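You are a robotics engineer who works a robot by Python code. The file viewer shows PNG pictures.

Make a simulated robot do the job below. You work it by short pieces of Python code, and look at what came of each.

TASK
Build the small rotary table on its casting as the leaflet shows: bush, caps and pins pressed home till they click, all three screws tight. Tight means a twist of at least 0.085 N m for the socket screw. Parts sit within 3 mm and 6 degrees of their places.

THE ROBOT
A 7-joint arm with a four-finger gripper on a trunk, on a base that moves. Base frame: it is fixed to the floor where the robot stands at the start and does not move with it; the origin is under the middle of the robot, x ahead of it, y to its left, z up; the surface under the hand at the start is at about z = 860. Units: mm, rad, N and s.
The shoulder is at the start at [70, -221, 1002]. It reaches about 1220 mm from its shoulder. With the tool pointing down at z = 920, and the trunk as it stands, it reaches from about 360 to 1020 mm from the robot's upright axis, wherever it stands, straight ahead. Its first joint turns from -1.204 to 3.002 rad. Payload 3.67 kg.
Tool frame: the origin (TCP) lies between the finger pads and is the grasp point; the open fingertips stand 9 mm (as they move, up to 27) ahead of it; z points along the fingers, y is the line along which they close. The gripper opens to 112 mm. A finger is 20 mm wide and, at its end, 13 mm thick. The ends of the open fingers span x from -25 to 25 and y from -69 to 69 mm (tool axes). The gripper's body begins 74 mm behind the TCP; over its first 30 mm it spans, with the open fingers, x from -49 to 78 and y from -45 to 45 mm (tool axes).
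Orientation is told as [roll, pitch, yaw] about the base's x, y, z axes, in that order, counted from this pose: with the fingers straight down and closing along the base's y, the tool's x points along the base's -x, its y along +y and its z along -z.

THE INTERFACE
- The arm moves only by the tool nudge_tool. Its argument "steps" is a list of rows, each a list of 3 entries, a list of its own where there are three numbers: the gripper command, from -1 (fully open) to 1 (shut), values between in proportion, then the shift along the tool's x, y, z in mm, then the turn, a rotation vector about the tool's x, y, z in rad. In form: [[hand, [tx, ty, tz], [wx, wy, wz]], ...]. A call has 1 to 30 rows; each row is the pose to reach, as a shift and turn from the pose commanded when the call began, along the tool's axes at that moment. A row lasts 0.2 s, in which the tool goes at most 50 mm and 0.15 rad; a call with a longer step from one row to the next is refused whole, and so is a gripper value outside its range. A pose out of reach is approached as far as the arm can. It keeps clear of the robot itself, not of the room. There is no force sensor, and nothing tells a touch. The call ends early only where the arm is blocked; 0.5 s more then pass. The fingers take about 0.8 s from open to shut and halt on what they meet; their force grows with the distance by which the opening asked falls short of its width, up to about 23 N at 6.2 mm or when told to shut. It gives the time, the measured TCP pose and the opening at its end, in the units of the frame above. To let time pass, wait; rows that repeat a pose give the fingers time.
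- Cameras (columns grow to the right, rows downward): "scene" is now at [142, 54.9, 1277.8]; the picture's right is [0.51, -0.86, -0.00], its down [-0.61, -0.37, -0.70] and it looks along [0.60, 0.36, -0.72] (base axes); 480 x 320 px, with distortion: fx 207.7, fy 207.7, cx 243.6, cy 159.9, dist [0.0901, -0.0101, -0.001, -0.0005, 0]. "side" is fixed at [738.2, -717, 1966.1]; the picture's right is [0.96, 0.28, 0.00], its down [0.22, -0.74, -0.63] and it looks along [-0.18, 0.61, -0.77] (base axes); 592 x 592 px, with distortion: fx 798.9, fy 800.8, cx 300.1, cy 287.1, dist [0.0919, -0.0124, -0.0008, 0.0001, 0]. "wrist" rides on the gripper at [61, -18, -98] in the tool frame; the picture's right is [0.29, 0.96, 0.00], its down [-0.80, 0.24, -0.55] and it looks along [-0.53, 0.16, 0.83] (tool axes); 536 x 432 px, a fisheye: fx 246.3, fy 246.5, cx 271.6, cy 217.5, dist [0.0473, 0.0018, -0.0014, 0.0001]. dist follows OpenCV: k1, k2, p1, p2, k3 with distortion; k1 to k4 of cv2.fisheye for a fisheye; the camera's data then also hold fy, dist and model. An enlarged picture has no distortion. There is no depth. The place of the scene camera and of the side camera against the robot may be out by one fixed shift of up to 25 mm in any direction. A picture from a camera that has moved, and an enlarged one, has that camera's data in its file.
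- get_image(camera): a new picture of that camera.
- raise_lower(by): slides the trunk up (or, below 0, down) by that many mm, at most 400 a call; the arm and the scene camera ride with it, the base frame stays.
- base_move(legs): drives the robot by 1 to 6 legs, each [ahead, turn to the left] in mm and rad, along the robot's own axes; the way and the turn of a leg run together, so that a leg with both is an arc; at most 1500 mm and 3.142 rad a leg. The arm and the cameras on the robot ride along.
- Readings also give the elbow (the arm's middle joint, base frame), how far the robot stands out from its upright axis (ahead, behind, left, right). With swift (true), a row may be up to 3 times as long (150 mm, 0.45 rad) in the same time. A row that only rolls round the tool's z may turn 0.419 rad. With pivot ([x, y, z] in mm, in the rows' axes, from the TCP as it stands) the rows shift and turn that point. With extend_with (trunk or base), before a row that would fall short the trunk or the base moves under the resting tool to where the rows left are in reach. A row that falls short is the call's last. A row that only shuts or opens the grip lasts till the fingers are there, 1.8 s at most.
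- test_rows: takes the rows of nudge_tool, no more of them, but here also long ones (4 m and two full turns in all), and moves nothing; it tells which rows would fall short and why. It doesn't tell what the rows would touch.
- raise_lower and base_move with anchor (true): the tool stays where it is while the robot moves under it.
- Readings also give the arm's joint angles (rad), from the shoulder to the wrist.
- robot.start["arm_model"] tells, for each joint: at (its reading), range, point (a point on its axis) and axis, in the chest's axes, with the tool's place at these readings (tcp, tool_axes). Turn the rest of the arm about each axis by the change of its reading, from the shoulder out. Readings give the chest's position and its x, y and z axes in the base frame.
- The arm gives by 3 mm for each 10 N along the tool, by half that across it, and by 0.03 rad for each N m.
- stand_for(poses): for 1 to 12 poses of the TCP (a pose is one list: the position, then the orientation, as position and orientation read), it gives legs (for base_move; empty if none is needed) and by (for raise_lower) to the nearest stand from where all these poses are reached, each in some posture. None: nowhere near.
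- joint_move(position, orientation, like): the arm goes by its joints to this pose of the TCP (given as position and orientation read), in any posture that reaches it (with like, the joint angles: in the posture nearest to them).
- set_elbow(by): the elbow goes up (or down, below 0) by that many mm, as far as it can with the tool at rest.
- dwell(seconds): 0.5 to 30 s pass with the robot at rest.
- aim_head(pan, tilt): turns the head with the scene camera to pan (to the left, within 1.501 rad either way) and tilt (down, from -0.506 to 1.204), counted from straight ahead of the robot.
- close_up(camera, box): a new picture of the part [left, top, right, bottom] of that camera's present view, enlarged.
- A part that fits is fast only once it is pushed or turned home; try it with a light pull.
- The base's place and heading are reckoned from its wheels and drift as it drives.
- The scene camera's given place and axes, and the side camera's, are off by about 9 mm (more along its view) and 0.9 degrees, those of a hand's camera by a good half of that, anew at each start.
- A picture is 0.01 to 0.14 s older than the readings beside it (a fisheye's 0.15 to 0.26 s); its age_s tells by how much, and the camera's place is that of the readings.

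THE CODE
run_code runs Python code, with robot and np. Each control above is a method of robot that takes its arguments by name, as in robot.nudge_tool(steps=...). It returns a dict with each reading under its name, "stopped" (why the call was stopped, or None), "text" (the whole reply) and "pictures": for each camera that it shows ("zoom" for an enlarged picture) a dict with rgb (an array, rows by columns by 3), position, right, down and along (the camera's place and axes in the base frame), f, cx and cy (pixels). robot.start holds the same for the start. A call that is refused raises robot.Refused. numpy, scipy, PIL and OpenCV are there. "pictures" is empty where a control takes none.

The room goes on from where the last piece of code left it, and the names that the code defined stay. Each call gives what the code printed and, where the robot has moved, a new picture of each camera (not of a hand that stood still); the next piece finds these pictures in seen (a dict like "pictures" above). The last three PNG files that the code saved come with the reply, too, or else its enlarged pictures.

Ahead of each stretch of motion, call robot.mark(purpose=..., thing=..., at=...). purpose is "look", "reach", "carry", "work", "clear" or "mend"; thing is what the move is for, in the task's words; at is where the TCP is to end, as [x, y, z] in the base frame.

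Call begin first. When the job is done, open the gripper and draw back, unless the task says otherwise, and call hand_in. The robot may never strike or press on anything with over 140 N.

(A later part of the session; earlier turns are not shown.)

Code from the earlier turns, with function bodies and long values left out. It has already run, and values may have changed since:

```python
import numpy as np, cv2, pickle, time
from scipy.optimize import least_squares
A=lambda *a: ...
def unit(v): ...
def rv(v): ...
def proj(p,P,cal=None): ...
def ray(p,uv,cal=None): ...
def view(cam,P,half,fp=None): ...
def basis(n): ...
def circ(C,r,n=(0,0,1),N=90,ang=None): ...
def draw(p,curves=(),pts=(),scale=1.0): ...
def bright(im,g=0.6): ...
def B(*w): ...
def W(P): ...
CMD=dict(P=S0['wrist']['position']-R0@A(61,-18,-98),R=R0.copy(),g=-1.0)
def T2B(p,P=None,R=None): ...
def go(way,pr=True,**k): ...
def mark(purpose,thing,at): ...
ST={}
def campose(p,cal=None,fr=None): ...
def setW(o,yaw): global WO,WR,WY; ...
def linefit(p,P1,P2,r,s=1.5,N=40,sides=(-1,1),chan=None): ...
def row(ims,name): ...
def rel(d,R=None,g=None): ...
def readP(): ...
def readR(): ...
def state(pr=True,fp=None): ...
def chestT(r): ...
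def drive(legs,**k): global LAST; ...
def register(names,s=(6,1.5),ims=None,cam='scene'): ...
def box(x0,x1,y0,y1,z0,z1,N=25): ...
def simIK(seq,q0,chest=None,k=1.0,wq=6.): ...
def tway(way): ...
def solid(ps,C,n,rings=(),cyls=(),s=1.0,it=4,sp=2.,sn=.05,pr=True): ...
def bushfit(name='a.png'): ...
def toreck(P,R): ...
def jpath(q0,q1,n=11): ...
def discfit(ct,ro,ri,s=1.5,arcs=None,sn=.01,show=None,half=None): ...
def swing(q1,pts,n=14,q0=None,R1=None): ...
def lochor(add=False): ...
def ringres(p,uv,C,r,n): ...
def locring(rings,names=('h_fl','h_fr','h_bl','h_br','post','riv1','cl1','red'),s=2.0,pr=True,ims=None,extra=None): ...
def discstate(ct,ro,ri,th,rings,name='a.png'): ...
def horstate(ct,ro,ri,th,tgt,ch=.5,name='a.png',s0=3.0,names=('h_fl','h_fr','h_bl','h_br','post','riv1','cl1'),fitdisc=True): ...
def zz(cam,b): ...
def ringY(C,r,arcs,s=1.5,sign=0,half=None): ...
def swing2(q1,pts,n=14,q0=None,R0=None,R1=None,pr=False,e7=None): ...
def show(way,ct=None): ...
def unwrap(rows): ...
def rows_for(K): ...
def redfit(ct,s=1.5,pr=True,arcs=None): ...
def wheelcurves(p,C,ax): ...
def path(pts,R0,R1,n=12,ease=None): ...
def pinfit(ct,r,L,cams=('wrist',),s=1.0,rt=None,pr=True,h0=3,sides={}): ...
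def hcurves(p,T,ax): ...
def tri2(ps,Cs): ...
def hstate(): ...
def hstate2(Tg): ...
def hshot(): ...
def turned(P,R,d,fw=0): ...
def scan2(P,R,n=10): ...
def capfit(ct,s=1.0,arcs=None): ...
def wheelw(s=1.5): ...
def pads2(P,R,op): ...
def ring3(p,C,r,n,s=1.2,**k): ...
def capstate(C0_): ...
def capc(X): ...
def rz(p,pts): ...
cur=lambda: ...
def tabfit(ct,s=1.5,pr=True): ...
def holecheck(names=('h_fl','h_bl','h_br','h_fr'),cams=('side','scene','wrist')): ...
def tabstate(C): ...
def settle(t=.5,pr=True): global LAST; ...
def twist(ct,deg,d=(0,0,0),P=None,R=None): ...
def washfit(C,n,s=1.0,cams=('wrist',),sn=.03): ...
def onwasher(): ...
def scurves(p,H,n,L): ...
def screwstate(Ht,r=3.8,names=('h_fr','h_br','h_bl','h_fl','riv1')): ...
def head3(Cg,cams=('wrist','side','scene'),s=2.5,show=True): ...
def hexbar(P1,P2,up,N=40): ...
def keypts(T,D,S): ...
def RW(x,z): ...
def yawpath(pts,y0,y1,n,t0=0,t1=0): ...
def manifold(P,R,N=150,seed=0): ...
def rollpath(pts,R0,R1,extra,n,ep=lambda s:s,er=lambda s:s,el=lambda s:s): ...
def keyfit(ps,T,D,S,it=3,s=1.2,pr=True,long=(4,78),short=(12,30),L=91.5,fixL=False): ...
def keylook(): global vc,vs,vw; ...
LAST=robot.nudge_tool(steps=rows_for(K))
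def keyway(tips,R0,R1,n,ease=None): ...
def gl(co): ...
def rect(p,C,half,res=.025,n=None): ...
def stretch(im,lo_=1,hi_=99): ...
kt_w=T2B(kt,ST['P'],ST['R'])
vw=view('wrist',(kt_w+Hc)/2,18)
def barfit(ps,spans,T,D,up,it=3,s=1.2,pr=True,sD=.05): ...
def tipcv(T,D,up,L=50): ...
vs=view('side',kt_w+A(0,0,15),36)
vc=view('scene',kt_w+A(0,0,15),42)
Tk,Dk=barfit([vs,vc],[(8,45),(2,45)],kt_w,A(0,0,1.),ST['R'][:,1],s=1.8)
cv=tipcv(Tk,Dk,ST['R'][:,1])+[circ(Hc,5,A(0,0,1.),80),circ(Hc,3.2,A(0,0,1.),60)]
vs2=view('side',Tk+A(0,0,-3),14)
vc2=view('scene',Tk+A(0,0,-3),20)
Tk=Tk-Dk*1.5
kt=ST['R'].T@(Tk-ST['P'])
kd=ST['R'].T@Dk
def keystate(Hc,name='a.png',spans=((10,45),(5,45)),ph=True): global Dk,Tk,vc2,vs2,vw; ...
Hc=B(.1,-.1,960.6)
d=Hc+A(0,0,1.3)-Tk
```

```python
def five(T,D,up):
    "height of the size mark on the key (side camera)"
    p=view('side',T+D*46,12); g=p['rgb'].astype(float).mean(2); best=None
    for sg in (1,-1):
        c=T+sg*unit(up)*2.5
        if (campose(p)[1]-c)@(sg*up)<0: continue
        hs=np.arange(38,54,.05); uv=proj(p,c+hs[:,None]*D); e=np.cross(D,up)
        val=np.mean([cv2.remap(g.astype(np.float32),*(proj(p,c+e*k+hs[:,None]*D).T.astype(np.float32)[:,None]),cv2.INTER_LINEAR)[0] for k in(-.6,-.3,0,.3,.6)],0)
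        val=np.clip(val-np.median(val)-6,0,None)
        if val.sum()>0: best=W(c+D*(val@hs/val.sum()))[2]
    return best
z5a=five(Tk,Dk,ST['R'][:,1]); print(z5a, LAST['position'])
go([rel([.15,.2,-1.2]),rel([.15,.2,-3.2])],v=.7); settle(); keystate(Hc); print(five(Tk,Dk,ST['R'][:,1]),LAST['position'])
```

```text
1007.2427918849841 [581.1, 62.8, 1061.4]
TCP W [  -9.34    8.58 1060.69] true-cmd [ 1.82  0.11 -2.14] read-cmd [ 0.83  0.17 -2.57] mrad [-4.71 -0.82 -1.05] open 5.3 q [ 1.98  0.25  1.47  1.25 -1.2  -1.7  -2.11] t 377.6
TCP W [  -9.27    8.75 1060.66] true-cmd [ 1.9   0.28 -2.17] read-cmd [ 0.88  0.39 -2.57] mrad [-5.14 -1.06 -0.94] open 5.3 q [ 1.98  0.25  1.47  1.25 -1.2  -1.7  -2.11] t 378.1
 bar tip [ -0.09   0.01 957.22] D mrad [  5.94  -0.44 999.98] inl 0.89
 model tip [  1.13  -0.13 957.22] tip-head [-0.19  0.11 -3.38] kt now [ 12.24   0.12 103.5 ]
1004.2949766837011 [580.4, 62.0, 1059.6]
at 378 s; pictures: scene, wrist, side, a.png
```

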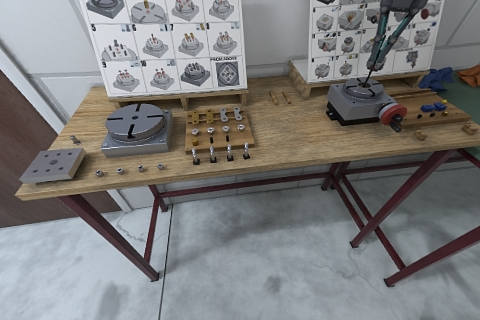

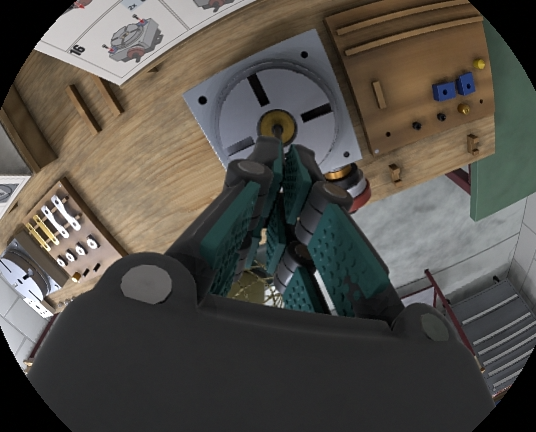

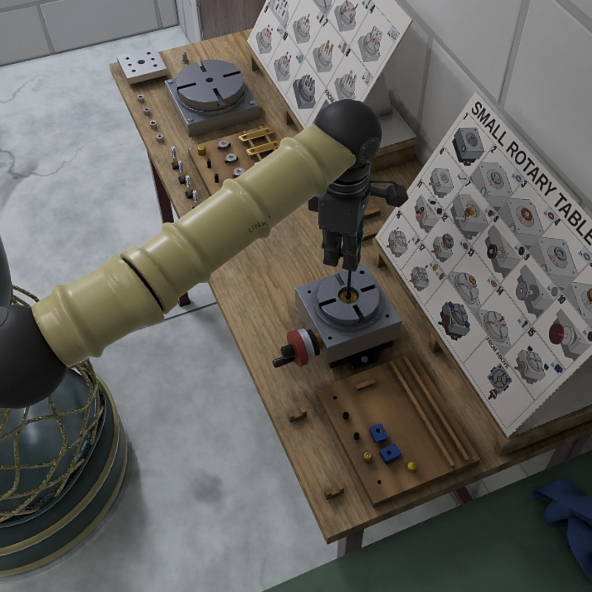

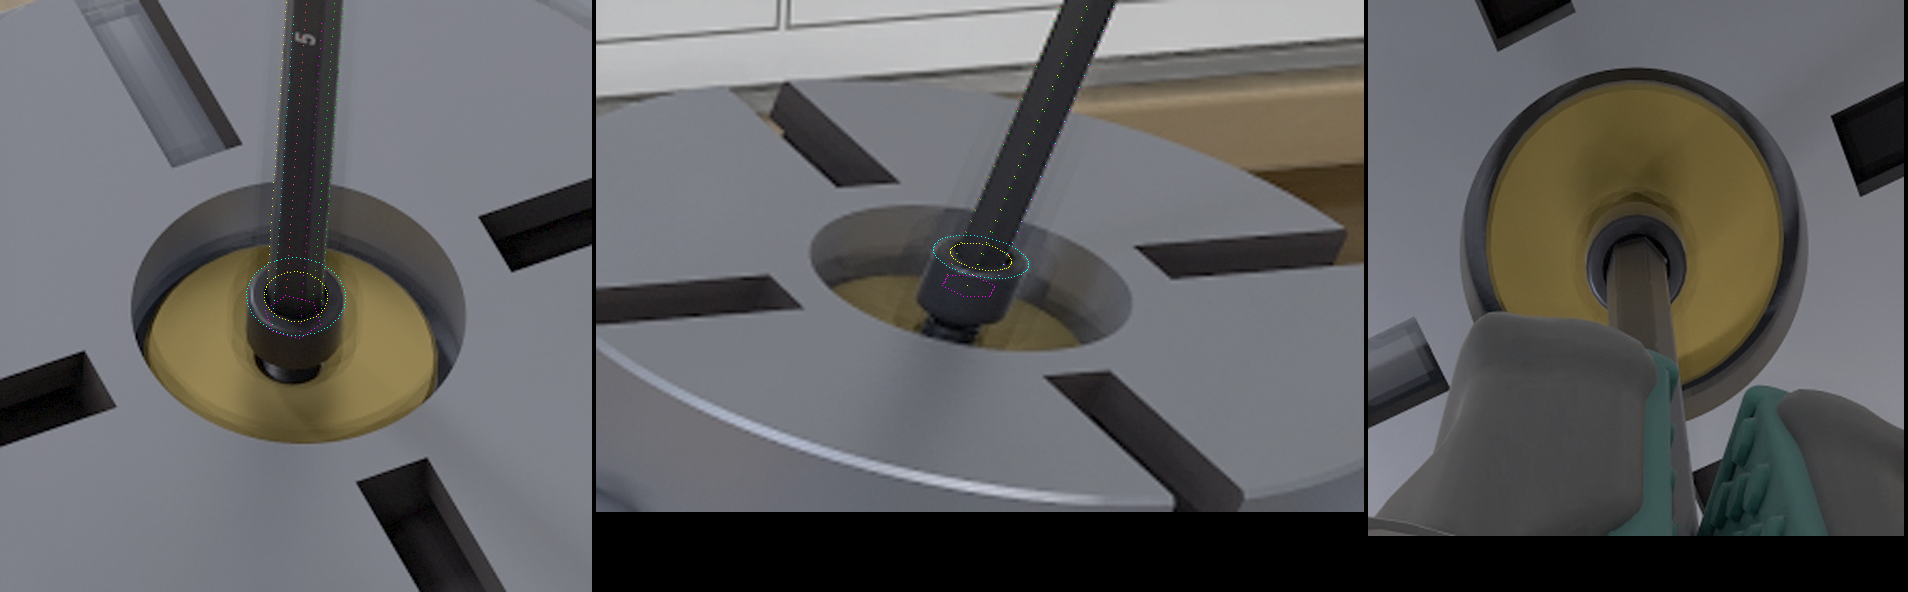

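```python
kt=A(12.8,0,103.5); YAW=138.5
def headz(Hc,pr=True,name=None):
    "head top from its outer wall + top rim in side and scene"
    ps_=[view('side',Hc,11),view('scene',Hc,16)]; out=[]
    for p in ps_:
        g=cv2.GaussianBlur(p['rgb'].astype(np.float32).mean(2),(0,0),.8); c=campose(p)[1]; u=unit((c-Hc)*A(1,1,0)); v=np.cross([0,0,1],u)
        an=np.radians(np.r_[np.linspace(112,138,10),np.linspace(-138,-112,10)]); dirs=np.cos(an)[:,None]*u+np.sin(an)[:,None]*v
        dz=np.arange(-3,1.5,.05); sc=[]
        for z in dz:
            f=lambda r:cv2.remap(g,*(proj(p,Hc+A(0,0,z)+dirs*r).T.astype(np.float32)[:,None]),cv2.INTER_LINEAR)[0]
            sc.append(np.mean(f(5.2)-f(4.6)))
        out.append(W(Hc)[2]+dz[np.argmax(sc)])
    if pr: print(' head z side/scene',np.round(out,2))
    return out
headz(Hc)
def turn(deg,dz,w=.14,pr=True):
    global YAW
    n=max(2,int(abs(deg)/8)); P,R=CMD['P'].copy(),CMD['R'].copy()
    go([twist(kt,deg*k/n,(0,0,dz*k/n),P,R) for k in range(1,n+1)],w=w,pr=False); YAW+=deg; settle(pr=pr); print(' yaw',YAW,'stopped',LAST['stopped'])
mark('work','centre screw',twist(kt,-150,(0,0,-1))[0])
turn(-150,-1.0); keystate(Hc); headz(Hc)
```

```text
head z side/scene [959.75 960.15]
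TCP W [  12.31   -2.2  1060.2 ] true-cmd [ 1.35  0.36 -1.63] read-cmd [ 1.12  0.79 -1.77] mrad [ 0.54 -5.23 -0.93] open 5.3 q [ 2.14  0.17  1.16  1.16 -0.94 -1.55  0.37] t 383.7
 yaw -11.5 stopped None
 bar tip [  0.12  -0.3  956.63] D mrad [-10.6    8.19 999.91] inl 0.94
 model tip [  0.31   0.42 956.63] tip-head [ 0.02 -0.2  -3.97] kt now [ 12.84  -0.74 103.5 ]
 head z side/scene [959.4  959.65]
at 384 s; pictures: scene, wrist, side, a.png
```

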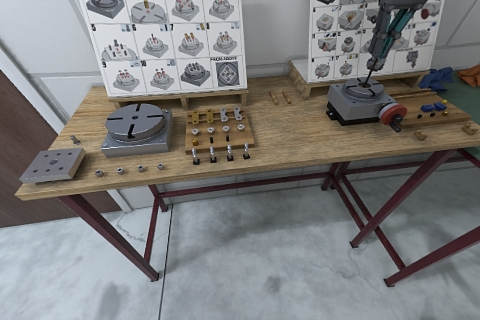

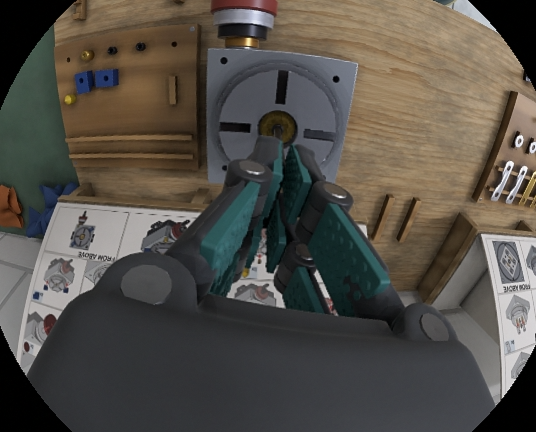

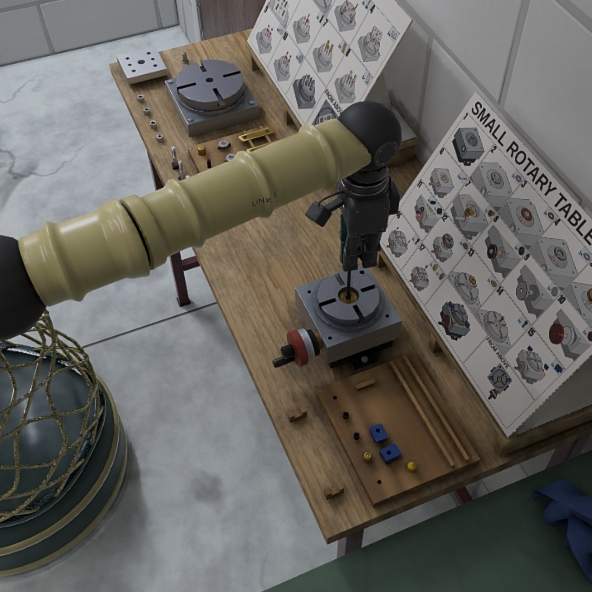

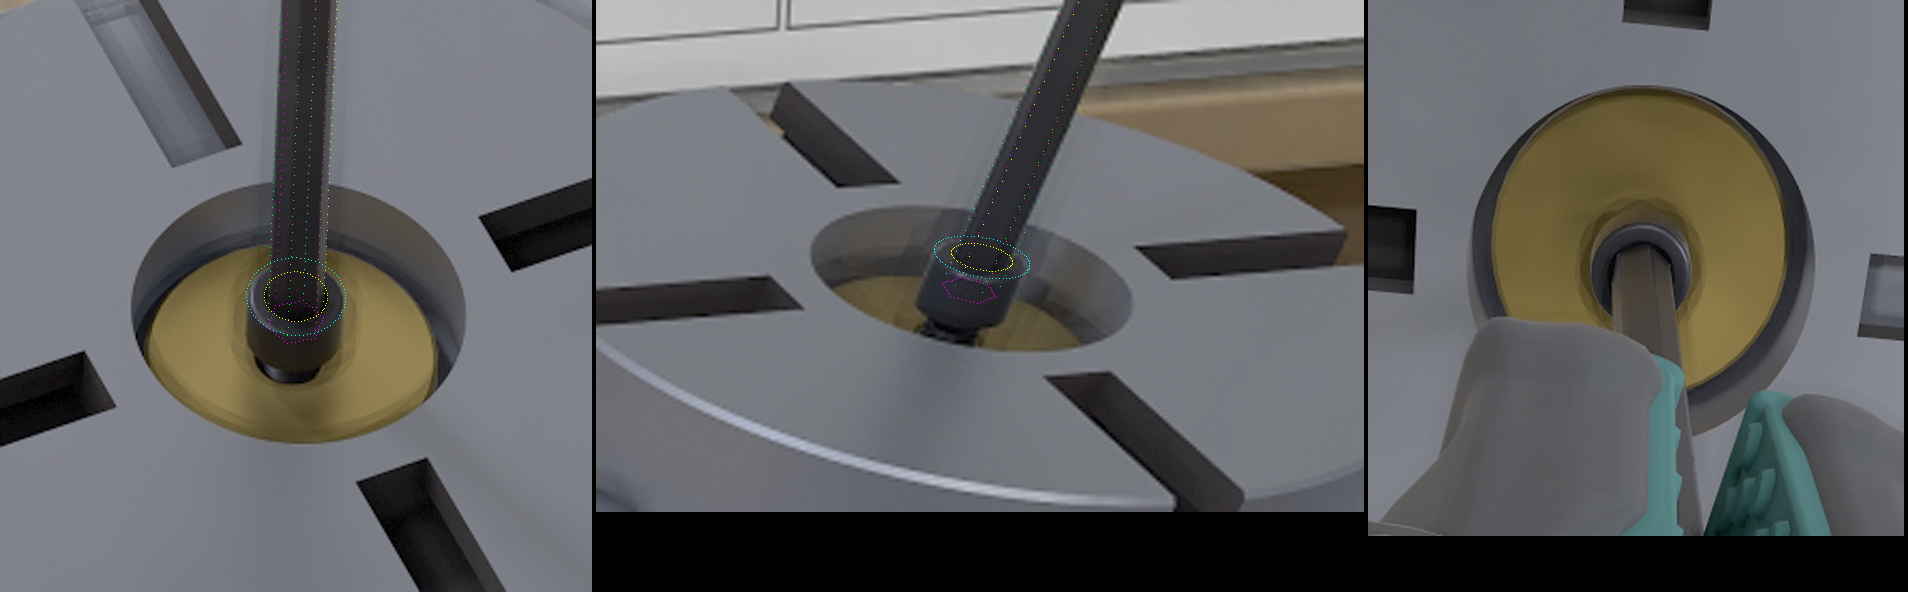

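```python
def ramp(total,w):
    "cumulative angles with eased ends, steps <= w"
    n=2
    while True:
        st=np.minimum(np.minimum(np.arange(1,n+1),np.arange(n,0,-1))/2.5,1.); st=st*abs(total)/st.sum()
        if st.max()<=w: return np.sign(total)*np.cumsum(st)
        n+=1
def prows(seq,hold=1):
    "seq: ('z',dz up,rows) or ('r',deg ccw from above,w); about the key's axis"
    global LAST,YAW
    rows=[]; z=0; a_=0; g=CMD['g']
    for s in seq:
        if s[0]=='z':
            for k in range(s[2]): z-=s[1]/s[2]; rows.append([g,[0,0,z],[0,0,a_]])
        else:
            for t in ramp(-np.radians(s[1]),s[2]): rows.append([g,[0,0,z],[0,0,a_+float(t)]])
            a_=rows[-1][2][2]; YAW_=s[1]
    rows+=[rows[-1]]*hold
    pv=A(kt[0],kt[1],0)
    LAST=robot.nudge_tool(steps=rows,pivot=[float(x) for x in pv])
    P,R=CMD['P'],CMD['R']; R2=R@rv([0,0,a_]); CMD.update(P=P+R@(pv+A(0,0,z))-R2@pv,R=R2); YAW-=np.degrees(a_)
    if LAST['stopped']: print('STOPPED',LAST['stopped'])
    return len(rows)
mark('work','centre screw',twist(kt,-143.5,(0,0,0))[0])
print(prows([('r',-143.5,.25)])); settle(); print(YAW); keystate(Hc,ph=False); headz(Hc)
mark('work','centre screw',twist(kt,302,(0,0,4.6))[0])
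print(prows([('z',4.8,3),('z',0,1),('r',302,.41)])); settle(); print(YAW); Hc=B(.1,-.1,959.8); keystate(Hc); headz(Hc)
```

```text
Traceback (most recent call last):
  File "code227", line 25, in <module>
    print(prows([('r',-143.5,.25)])); settle(); print(YAW); keystate(Hc,ph=False); headz(Hc)
          ~~~~~^^^^^^^^^^^^^^^^^^^^
  File "code227", line 20, in prows
    LAST=robot.nudge_tool(steps=rows,pivot=[float(x) for x in pv])
Refused: row 2 steps farther than a row can; nothing moved
at 384 s; pictures: scene, wrist, side
```

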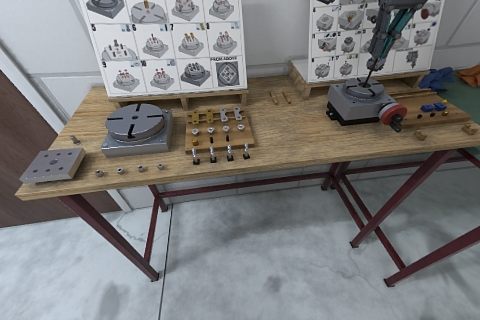

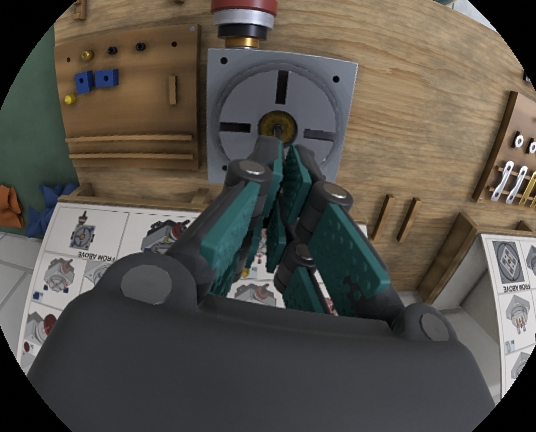

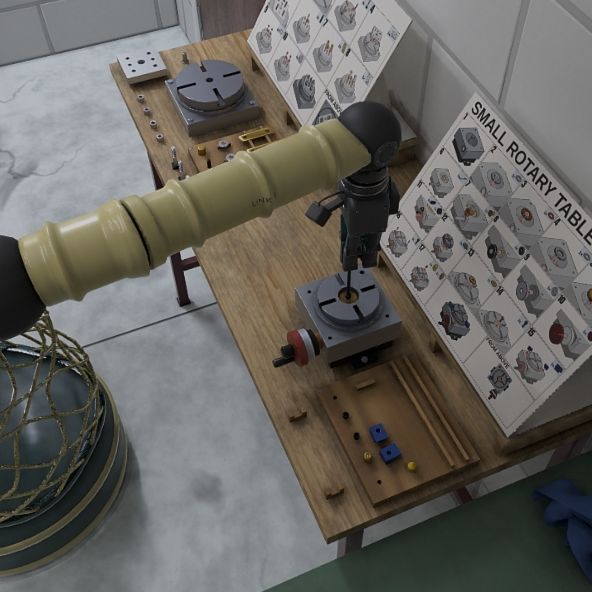

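```python
def prows(seq,hold=1):
    "seq: ('z',dz up,rows) or ('r',deg ccw from above,w,dz up); about the key's axis"
    global LAST,YAW
    rows=[]; z=0; a_=0; g=CMD['g']
    for s in seq:
        if s[0]=='z':
            for k in range(s[2]): z-=s[1]/s[2]; rows.append([g,[0,0,z],[0,0,a_]])
        else:
            tt=-np.radians(s[1]); dz=s[3] if len(s)>3 else 0
            for t in ramp(tt,s[2]): rows.append([g,[0,0,float(z-dz*t/tt)],[0,0,a_+float(t)]])
            a_=rows[-1][2][2]; z=rows[-1][1][2]
    rows+=[rows[-1]]*hold
    pv=A(kt[0],kt[1],0)
    LAST=robot.nudge_tool(steps=rows,pivot=[float(x) for x in pv],swift=True)
    P,R=CMD['P'],CMD['R']; R2=R@rv([0,0,a_]); CMD.update(P=P+R@(pv+A(0,0,z))-R2@pv,R=R2); YAW-=np.degrees(a_)
    if LAST['stopped']: print('STOPPED',LAST['stopped'])
    return len(rows)
mark('work','centre screw',twist(kt,-143.5,(0,0,0))[0])
print(prows([('r',-143.5,.22,-.3)])); settle(); print(YAW); keystate(Hc,ph=False); headz(Hc)
mark('work','centre screw',twist(kt,302,(0,0,4.6))[0])
print(prows([('z',4.8,3),('z',0,1),('r',302,.38)])); settle(); print(YAW); Hc=B(.1,-.1,959.8); keystate(Hc); headz(Hc)
```

```text
14
TCP W [ -11.51   -4.35 1058.57] true-cmd [ 1.68  1.07 -2.96] read-cmd [ 2.06  1.07 -2.37] mrad [-3.07 -2.43 -7.68] open 5.3 q [ 2.38  0.06  0.72  1.24 -0.52 -1.33  2.68] t 387.2
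-155.00000000000003
 bar tip [  0.05  -0.5  955.09] D mrad [  4.64  24.26 999.69] inl 0.85
 model tip [  0.38   0.65 955.09] tip-head [-0.05 -0.4  -5.51] kt now [ 12.01   0.91 103.5 ]
 head z side/scene [959.05 959.1 ]
21
TCP W [ -12.24    6.29 1063.89] true-cmd [ 0.08 -0.67 -2.44] read-cmd [ 1.56 -0.7  -2.37] mrad [-2.25  1.13 -5.28] open 5.3 q [ 1.98  0.26  1.49  1.24 -1.21 -1.72 -2.26] t 392.3
146.99999999999991
 bar tip [ -0.29  -1.23 960.38] D mrad [  8.18   6.12 999.95] inl 0.85
 model tip [ -1.66  -0.97 960.39] tip-head [-0.39 -1.13  0.58] kt now [ 14.09  -0.53 103.51]
 head z side/scene [959.05 959.3 ]
at 392 s; pictures: scene, wrist, side, a.png
```

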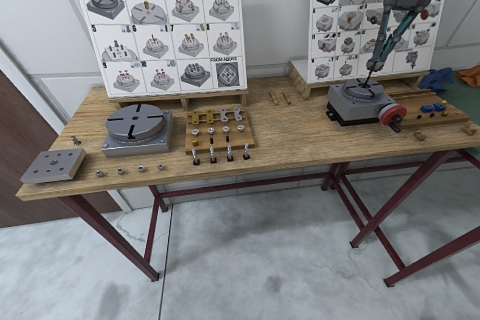

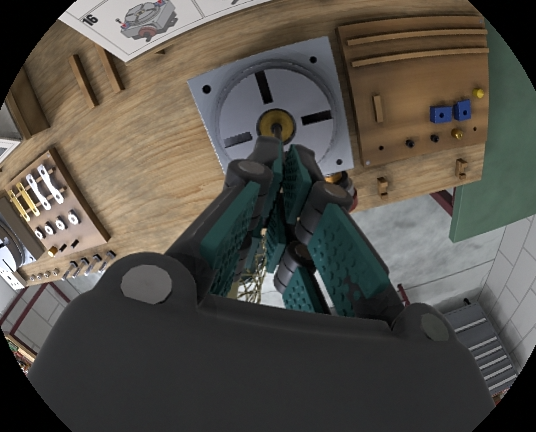

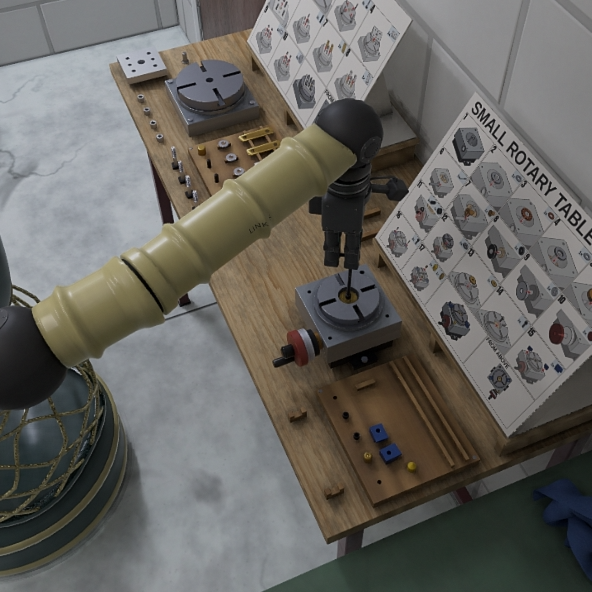

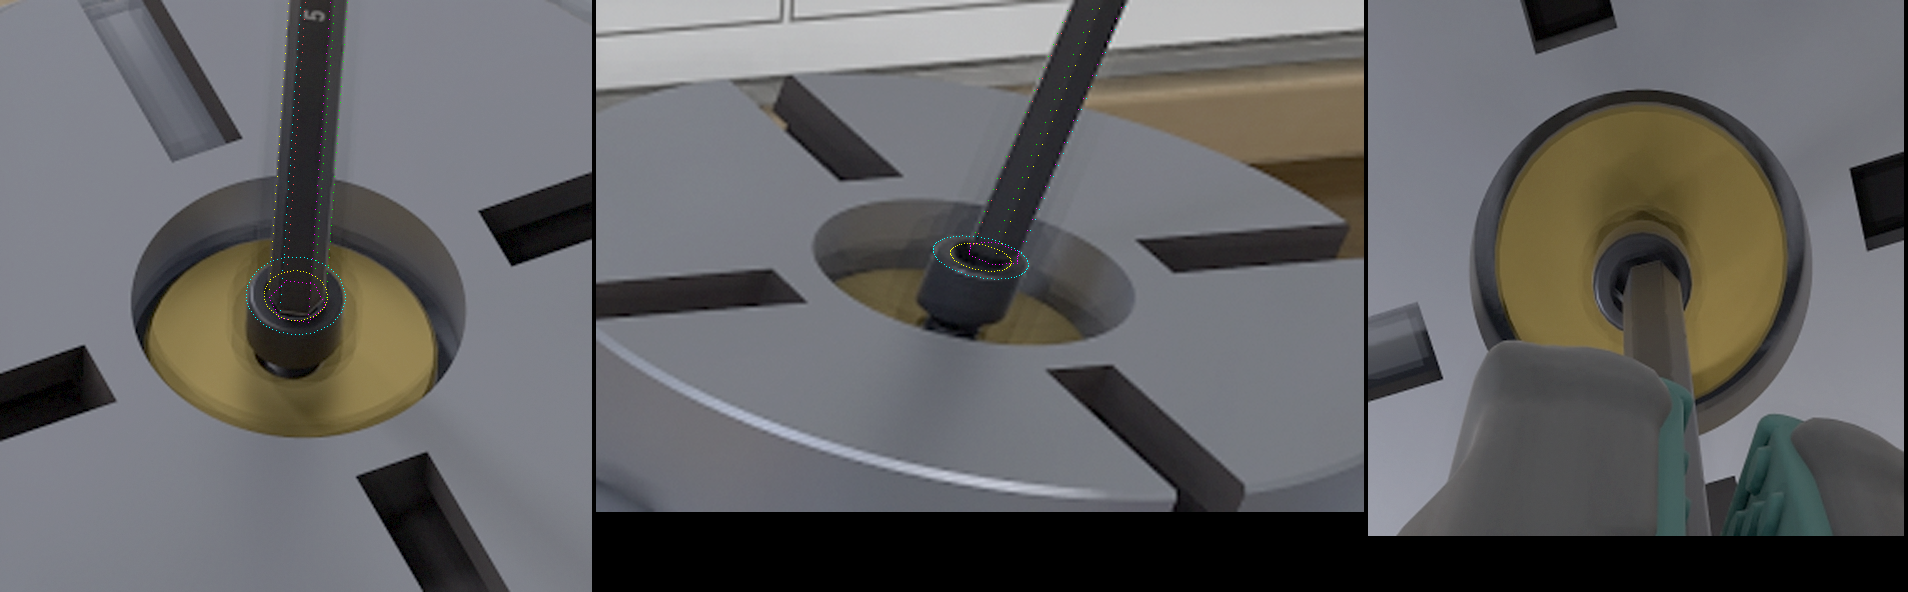

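```python
z5a=five(Tk,Dk,ST['R'][:,1]); print(z5a,z5a-W(Tk)[2])
mark('work','centre screw',CMD['P']+A(0,0,-4))
go([rel([.15,.8,0]),rel([.15,.8,-2.2])],v=.7); settle(); keystate(Hc); print(five(Tk,Dk,ST['R'][:,1])-z5a)
```

```text
1008.1732086585605 47.79054968713979
TCP W [ -11.07    9.04 1063.48] true-cmd [ 1.09  1.28 -0.65] read-cmd [ 3.82 -0.64 -1.17] mrad [-1.54  0.84 -6.75] open 5.3 q [ 1.98  0.25  1.49  1.24 -1.21 -1.71 -2.25] t 393.5
TCP W [ -11.08    9.03 1063.48] true-cmd [ 1.09  1.27 -0.65] read-cmd [ 3.9  -0.7  -1.17] mrad [-1.58  0.87 -6.72] open 5.3 q [ 1.98  0.25  1.49  1.24 -1.21 -1.71 -2.25] t 394.0
 bar tip [  0.19   1.29 959.98] D mrad [  6.53   1.18 999.98] inl 0.88
 model tip [ -0.48   1.83 959.99] tip-head [0.09 1.39 0.18] kt now [ 13.65   0.08 103.51]
-0.8458362156363819
at 394 s; pictures: scene, wrist, side, a.png
```

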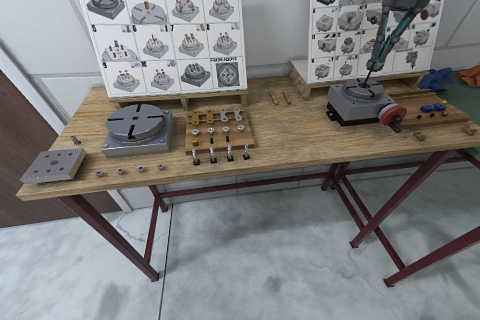

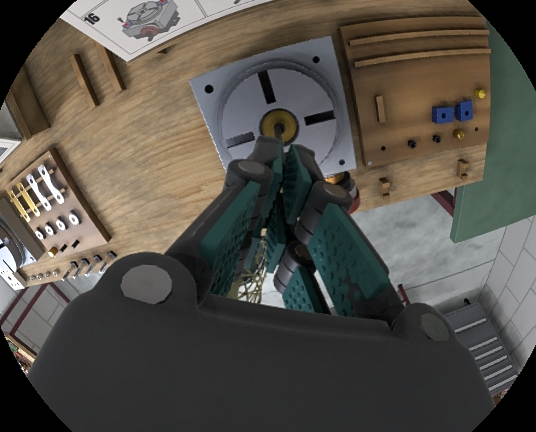

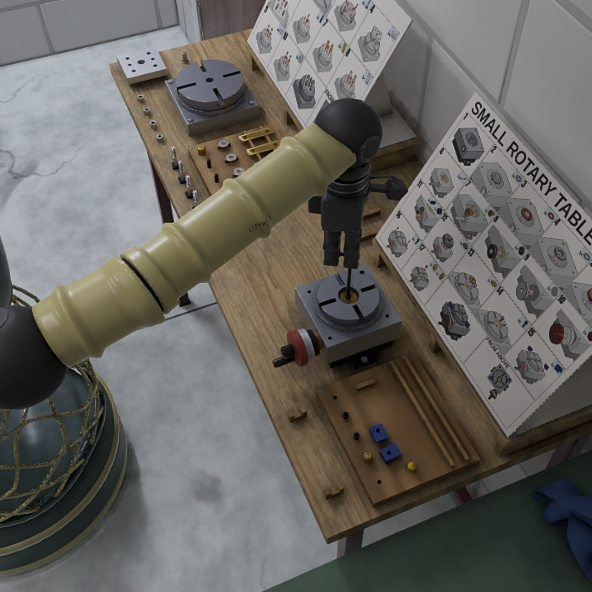

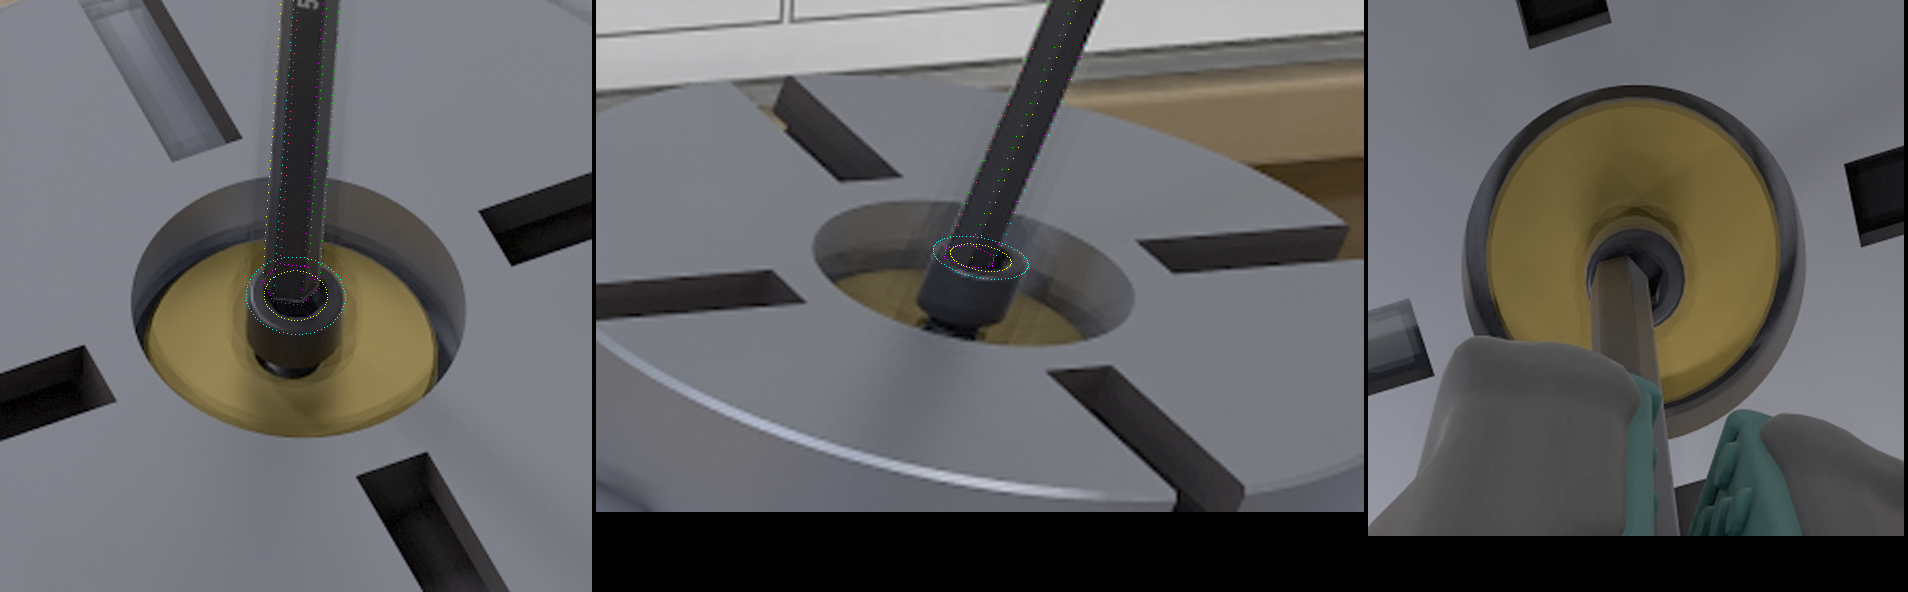

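```python
go([rel([0,-.3,.4]),rel([0,-.6,.4])],v=.3); settle(); keystate(Hc); print(five(Tk,Dk,ST['R'][:,1])-z5a)
```

```text
TCP W [ -11.07    8.8  1062.18] true-cmd [ 1.1   1.64 -2.35] read-cmd [ 0.99  0.63 -1.27] mrad [ 0.45  0.2  -5.54] open 5.3 q [ 1.97  0.26  1.49  1.24 -1.21 -1.71 -2.26] t 394.9
TCP W [ -11.42    7.36 1062.02] true-cmd [ 0.75  0.2  -2.51] read-cmd [ 1.9  -0.78 -3.17] mrad [-2.76  3.44 -5.7 ] open 5.3 q [ 1.97  0.26  1.48  1.24 -1.21 -1.71 -2.26] t 395.4
 bar tip [ -0.07  -0.01 958.49] D mrad [  4.34   0.09 999.99] inl 0.84
 model tip [ -1.08   0.04 958.5 ] tip-head [-0.17  0.09 -1.31] kt now [ 13.67  -0.51 103.5 ]
-1.3936762827204348
at 395 s; pictures: scene, wrist, side, a.png
```

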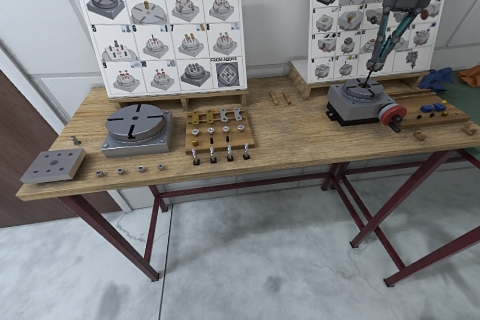

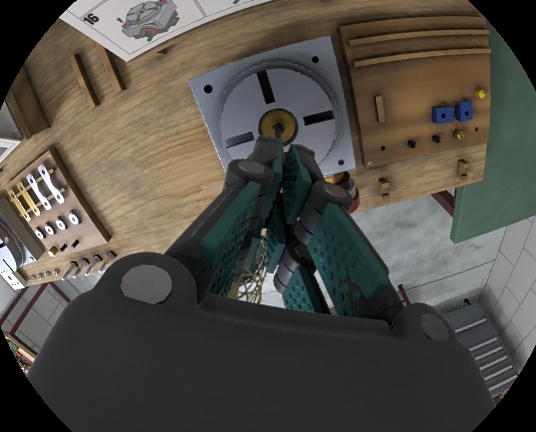

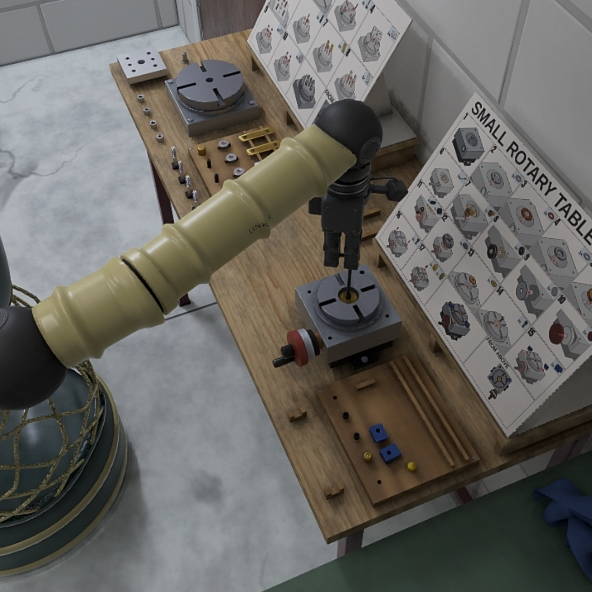

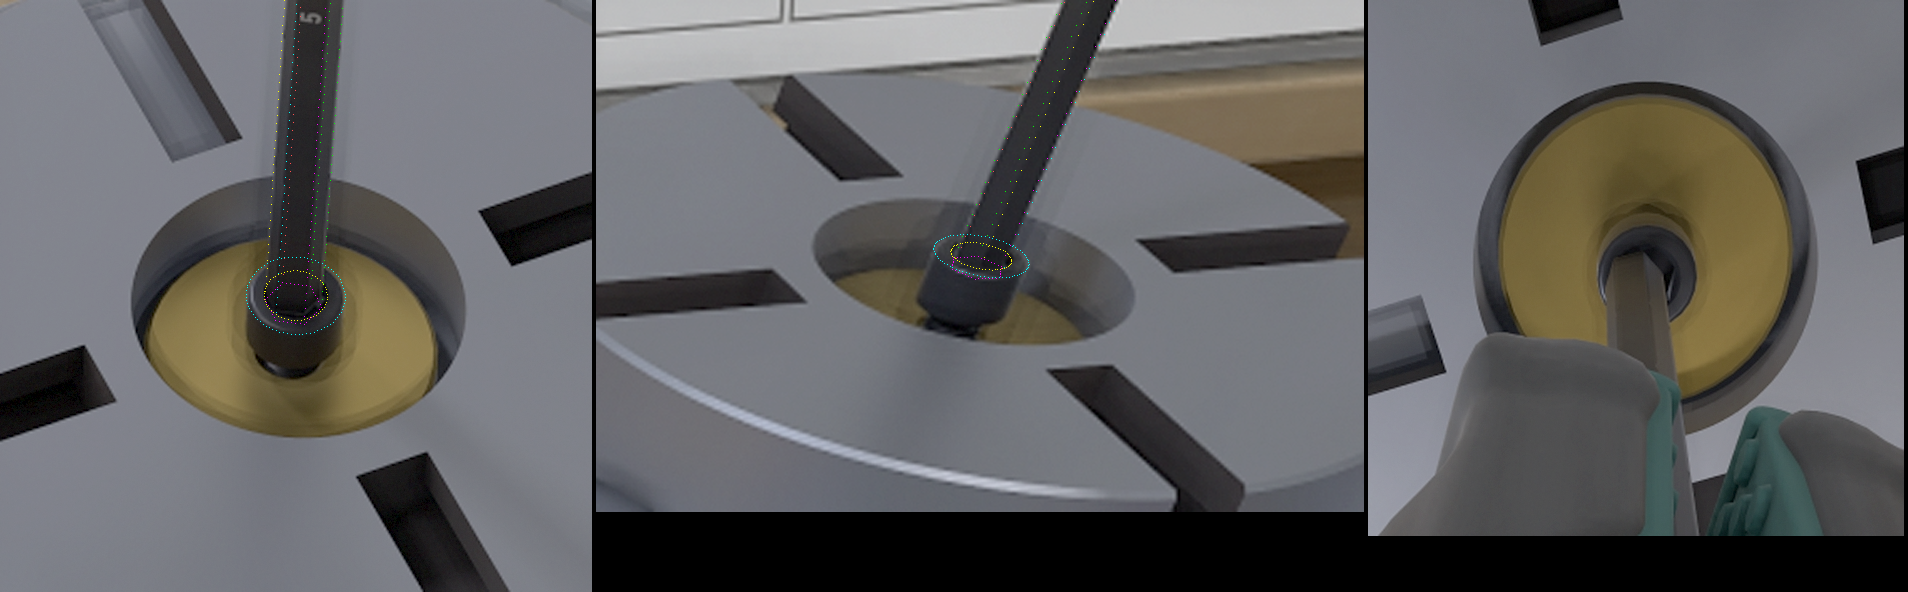

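```python
go([rel([0,0,-2.2])],v=.8); settle(); keystate(Hc); print(five(Tk,Dk,ST['R'][:,1])-z5a)
```

```text
TCP W [ -11.9     6.55 1060.61] true-cmd [ 0.26 -0.61 -1.72] read-cmd [ 1.46  0.1  -2.07] mrad [-5.08  2.29 -5.29] open 5.3 q [ 1.97  0.26  1.48  1.25 -1.21 -1.71 -2.25] t 396.3
TCP W [ -11.91    6.56 1060.61] true-cmd [ 0.26 -0.6  -1.72] read-cmd [ 1.46  0.1  -2.07] mrad [-4.98  2.32 -5.24] open 5.3 q [ 1.97  0.26  1.48  1.25 -1.21 -1.71 -2.25] t 396.8
 bar tip [  0.11  -0.29 957.11] D mrad [  7.59  10.11 999.92] inl 0.80
 model tip [ -1.45  -0.98 957.12] tip-head [ 0.01 -0.19 -2.69] kt now [ 13.72  -1.43 103.5 ]
-3.7477860149635944
at 397 s; pictures: scene, wrist, side, a.png
```

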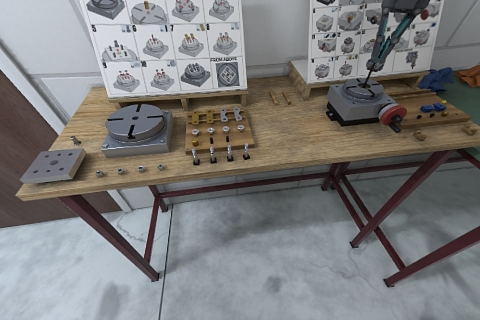

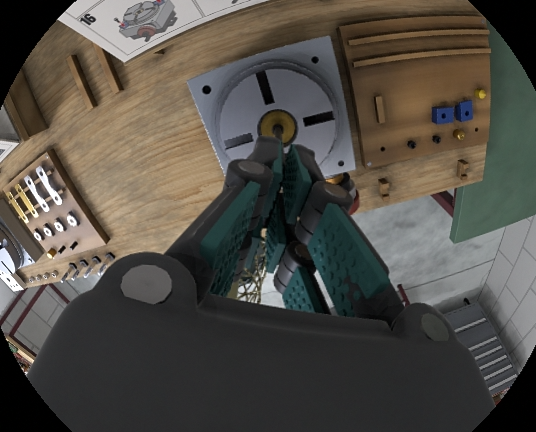

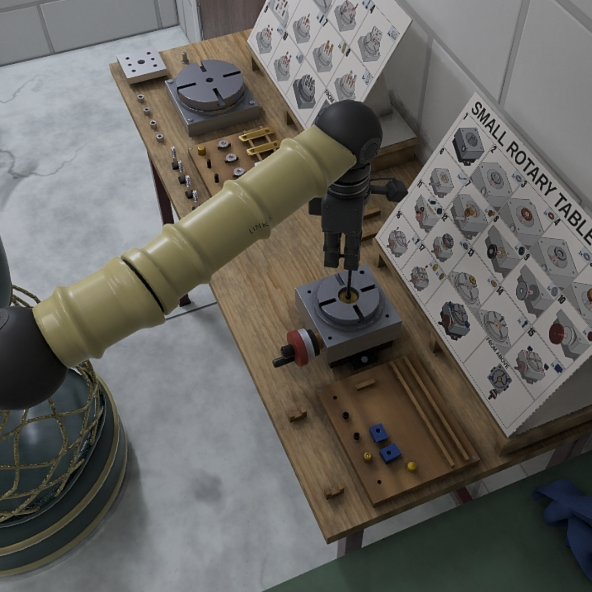

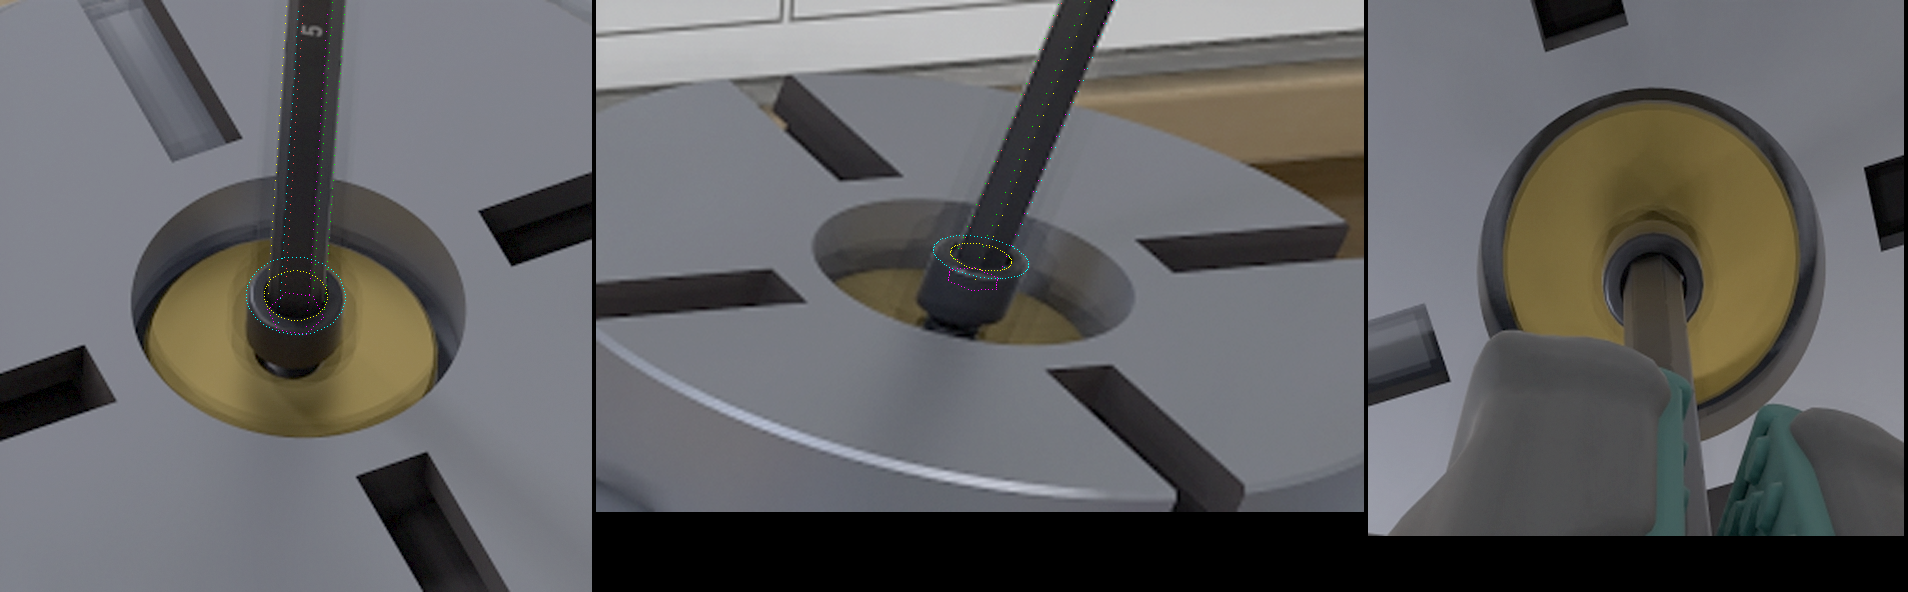

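```python
def stroke(deg=-302,dz=None,w=.22,thing='centre screw'):
    dz=deg/360*1.0 if dz is None else dz
    mark('work',thing,twist(kt,deg,(0,0,dz))[0]); prows([('r',deg,w,dz)])
    print(' stroke: open',LAST['opening'] if 'opening' in LAST else None,'q7',LAST['joint angles'][6],'yaw',round(YAW,1))
def back(deg=302,up=6.4,down=2.0,thing='centre screw'):
    mark('work',thing,twist(kt,deg,(0,0,up-down))[0]); prows([('z',up,3),('z',0,1),('r',deg,.38),('z',-down,3)])
print(LAST.keys())
stroke(); Hc=B(.1,-.1,958.95); headz(Hc)
back(); settle(); keystate(Hc); headz(Hc); z5a=five(Tk,Dk,ST['R'][:,1]); print(z5a-47.6)
```

```text
dict_keys(['stopped', 'text', 't', 'position', 'orientation', 'opening', 'joint angles', 'elbow', 'trunk travel left (down, up)', 'robot x, y, heading', 'stands out', 'chest position', 'chest axes', 'head pan, tilt', 'pictures'])
 stroke: open 5.3 q7 2.695 yaw -155.0
 head z side/scene [958.25 958.35]
TCP W [ -10.28    8.7  1064.1 ] true-cmd [ 1.89  1.54 -1.79] read-cmd [ 1.59  0.25 -2.83] mrad [ 1.03  1.98 -3.77] open 5.3 q [ 1.97  0.25  1.5   1.24 -1.21 -1.72 -2.26] t 407.7
 bar tip [  0.02   1.18 960.57] D mrad [  9.6   -4.52 999.94] inl 0.88
 model tip [  0.23   1.8  960.57] tip-head [-0.08  1.28  1.62] kt now [ 12.97   0.63 103.5 ]
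 head z side/scene [958.25 958.35]
960.1190342274407
at 408 s; pictures: scene, wrist, side, a.png
```

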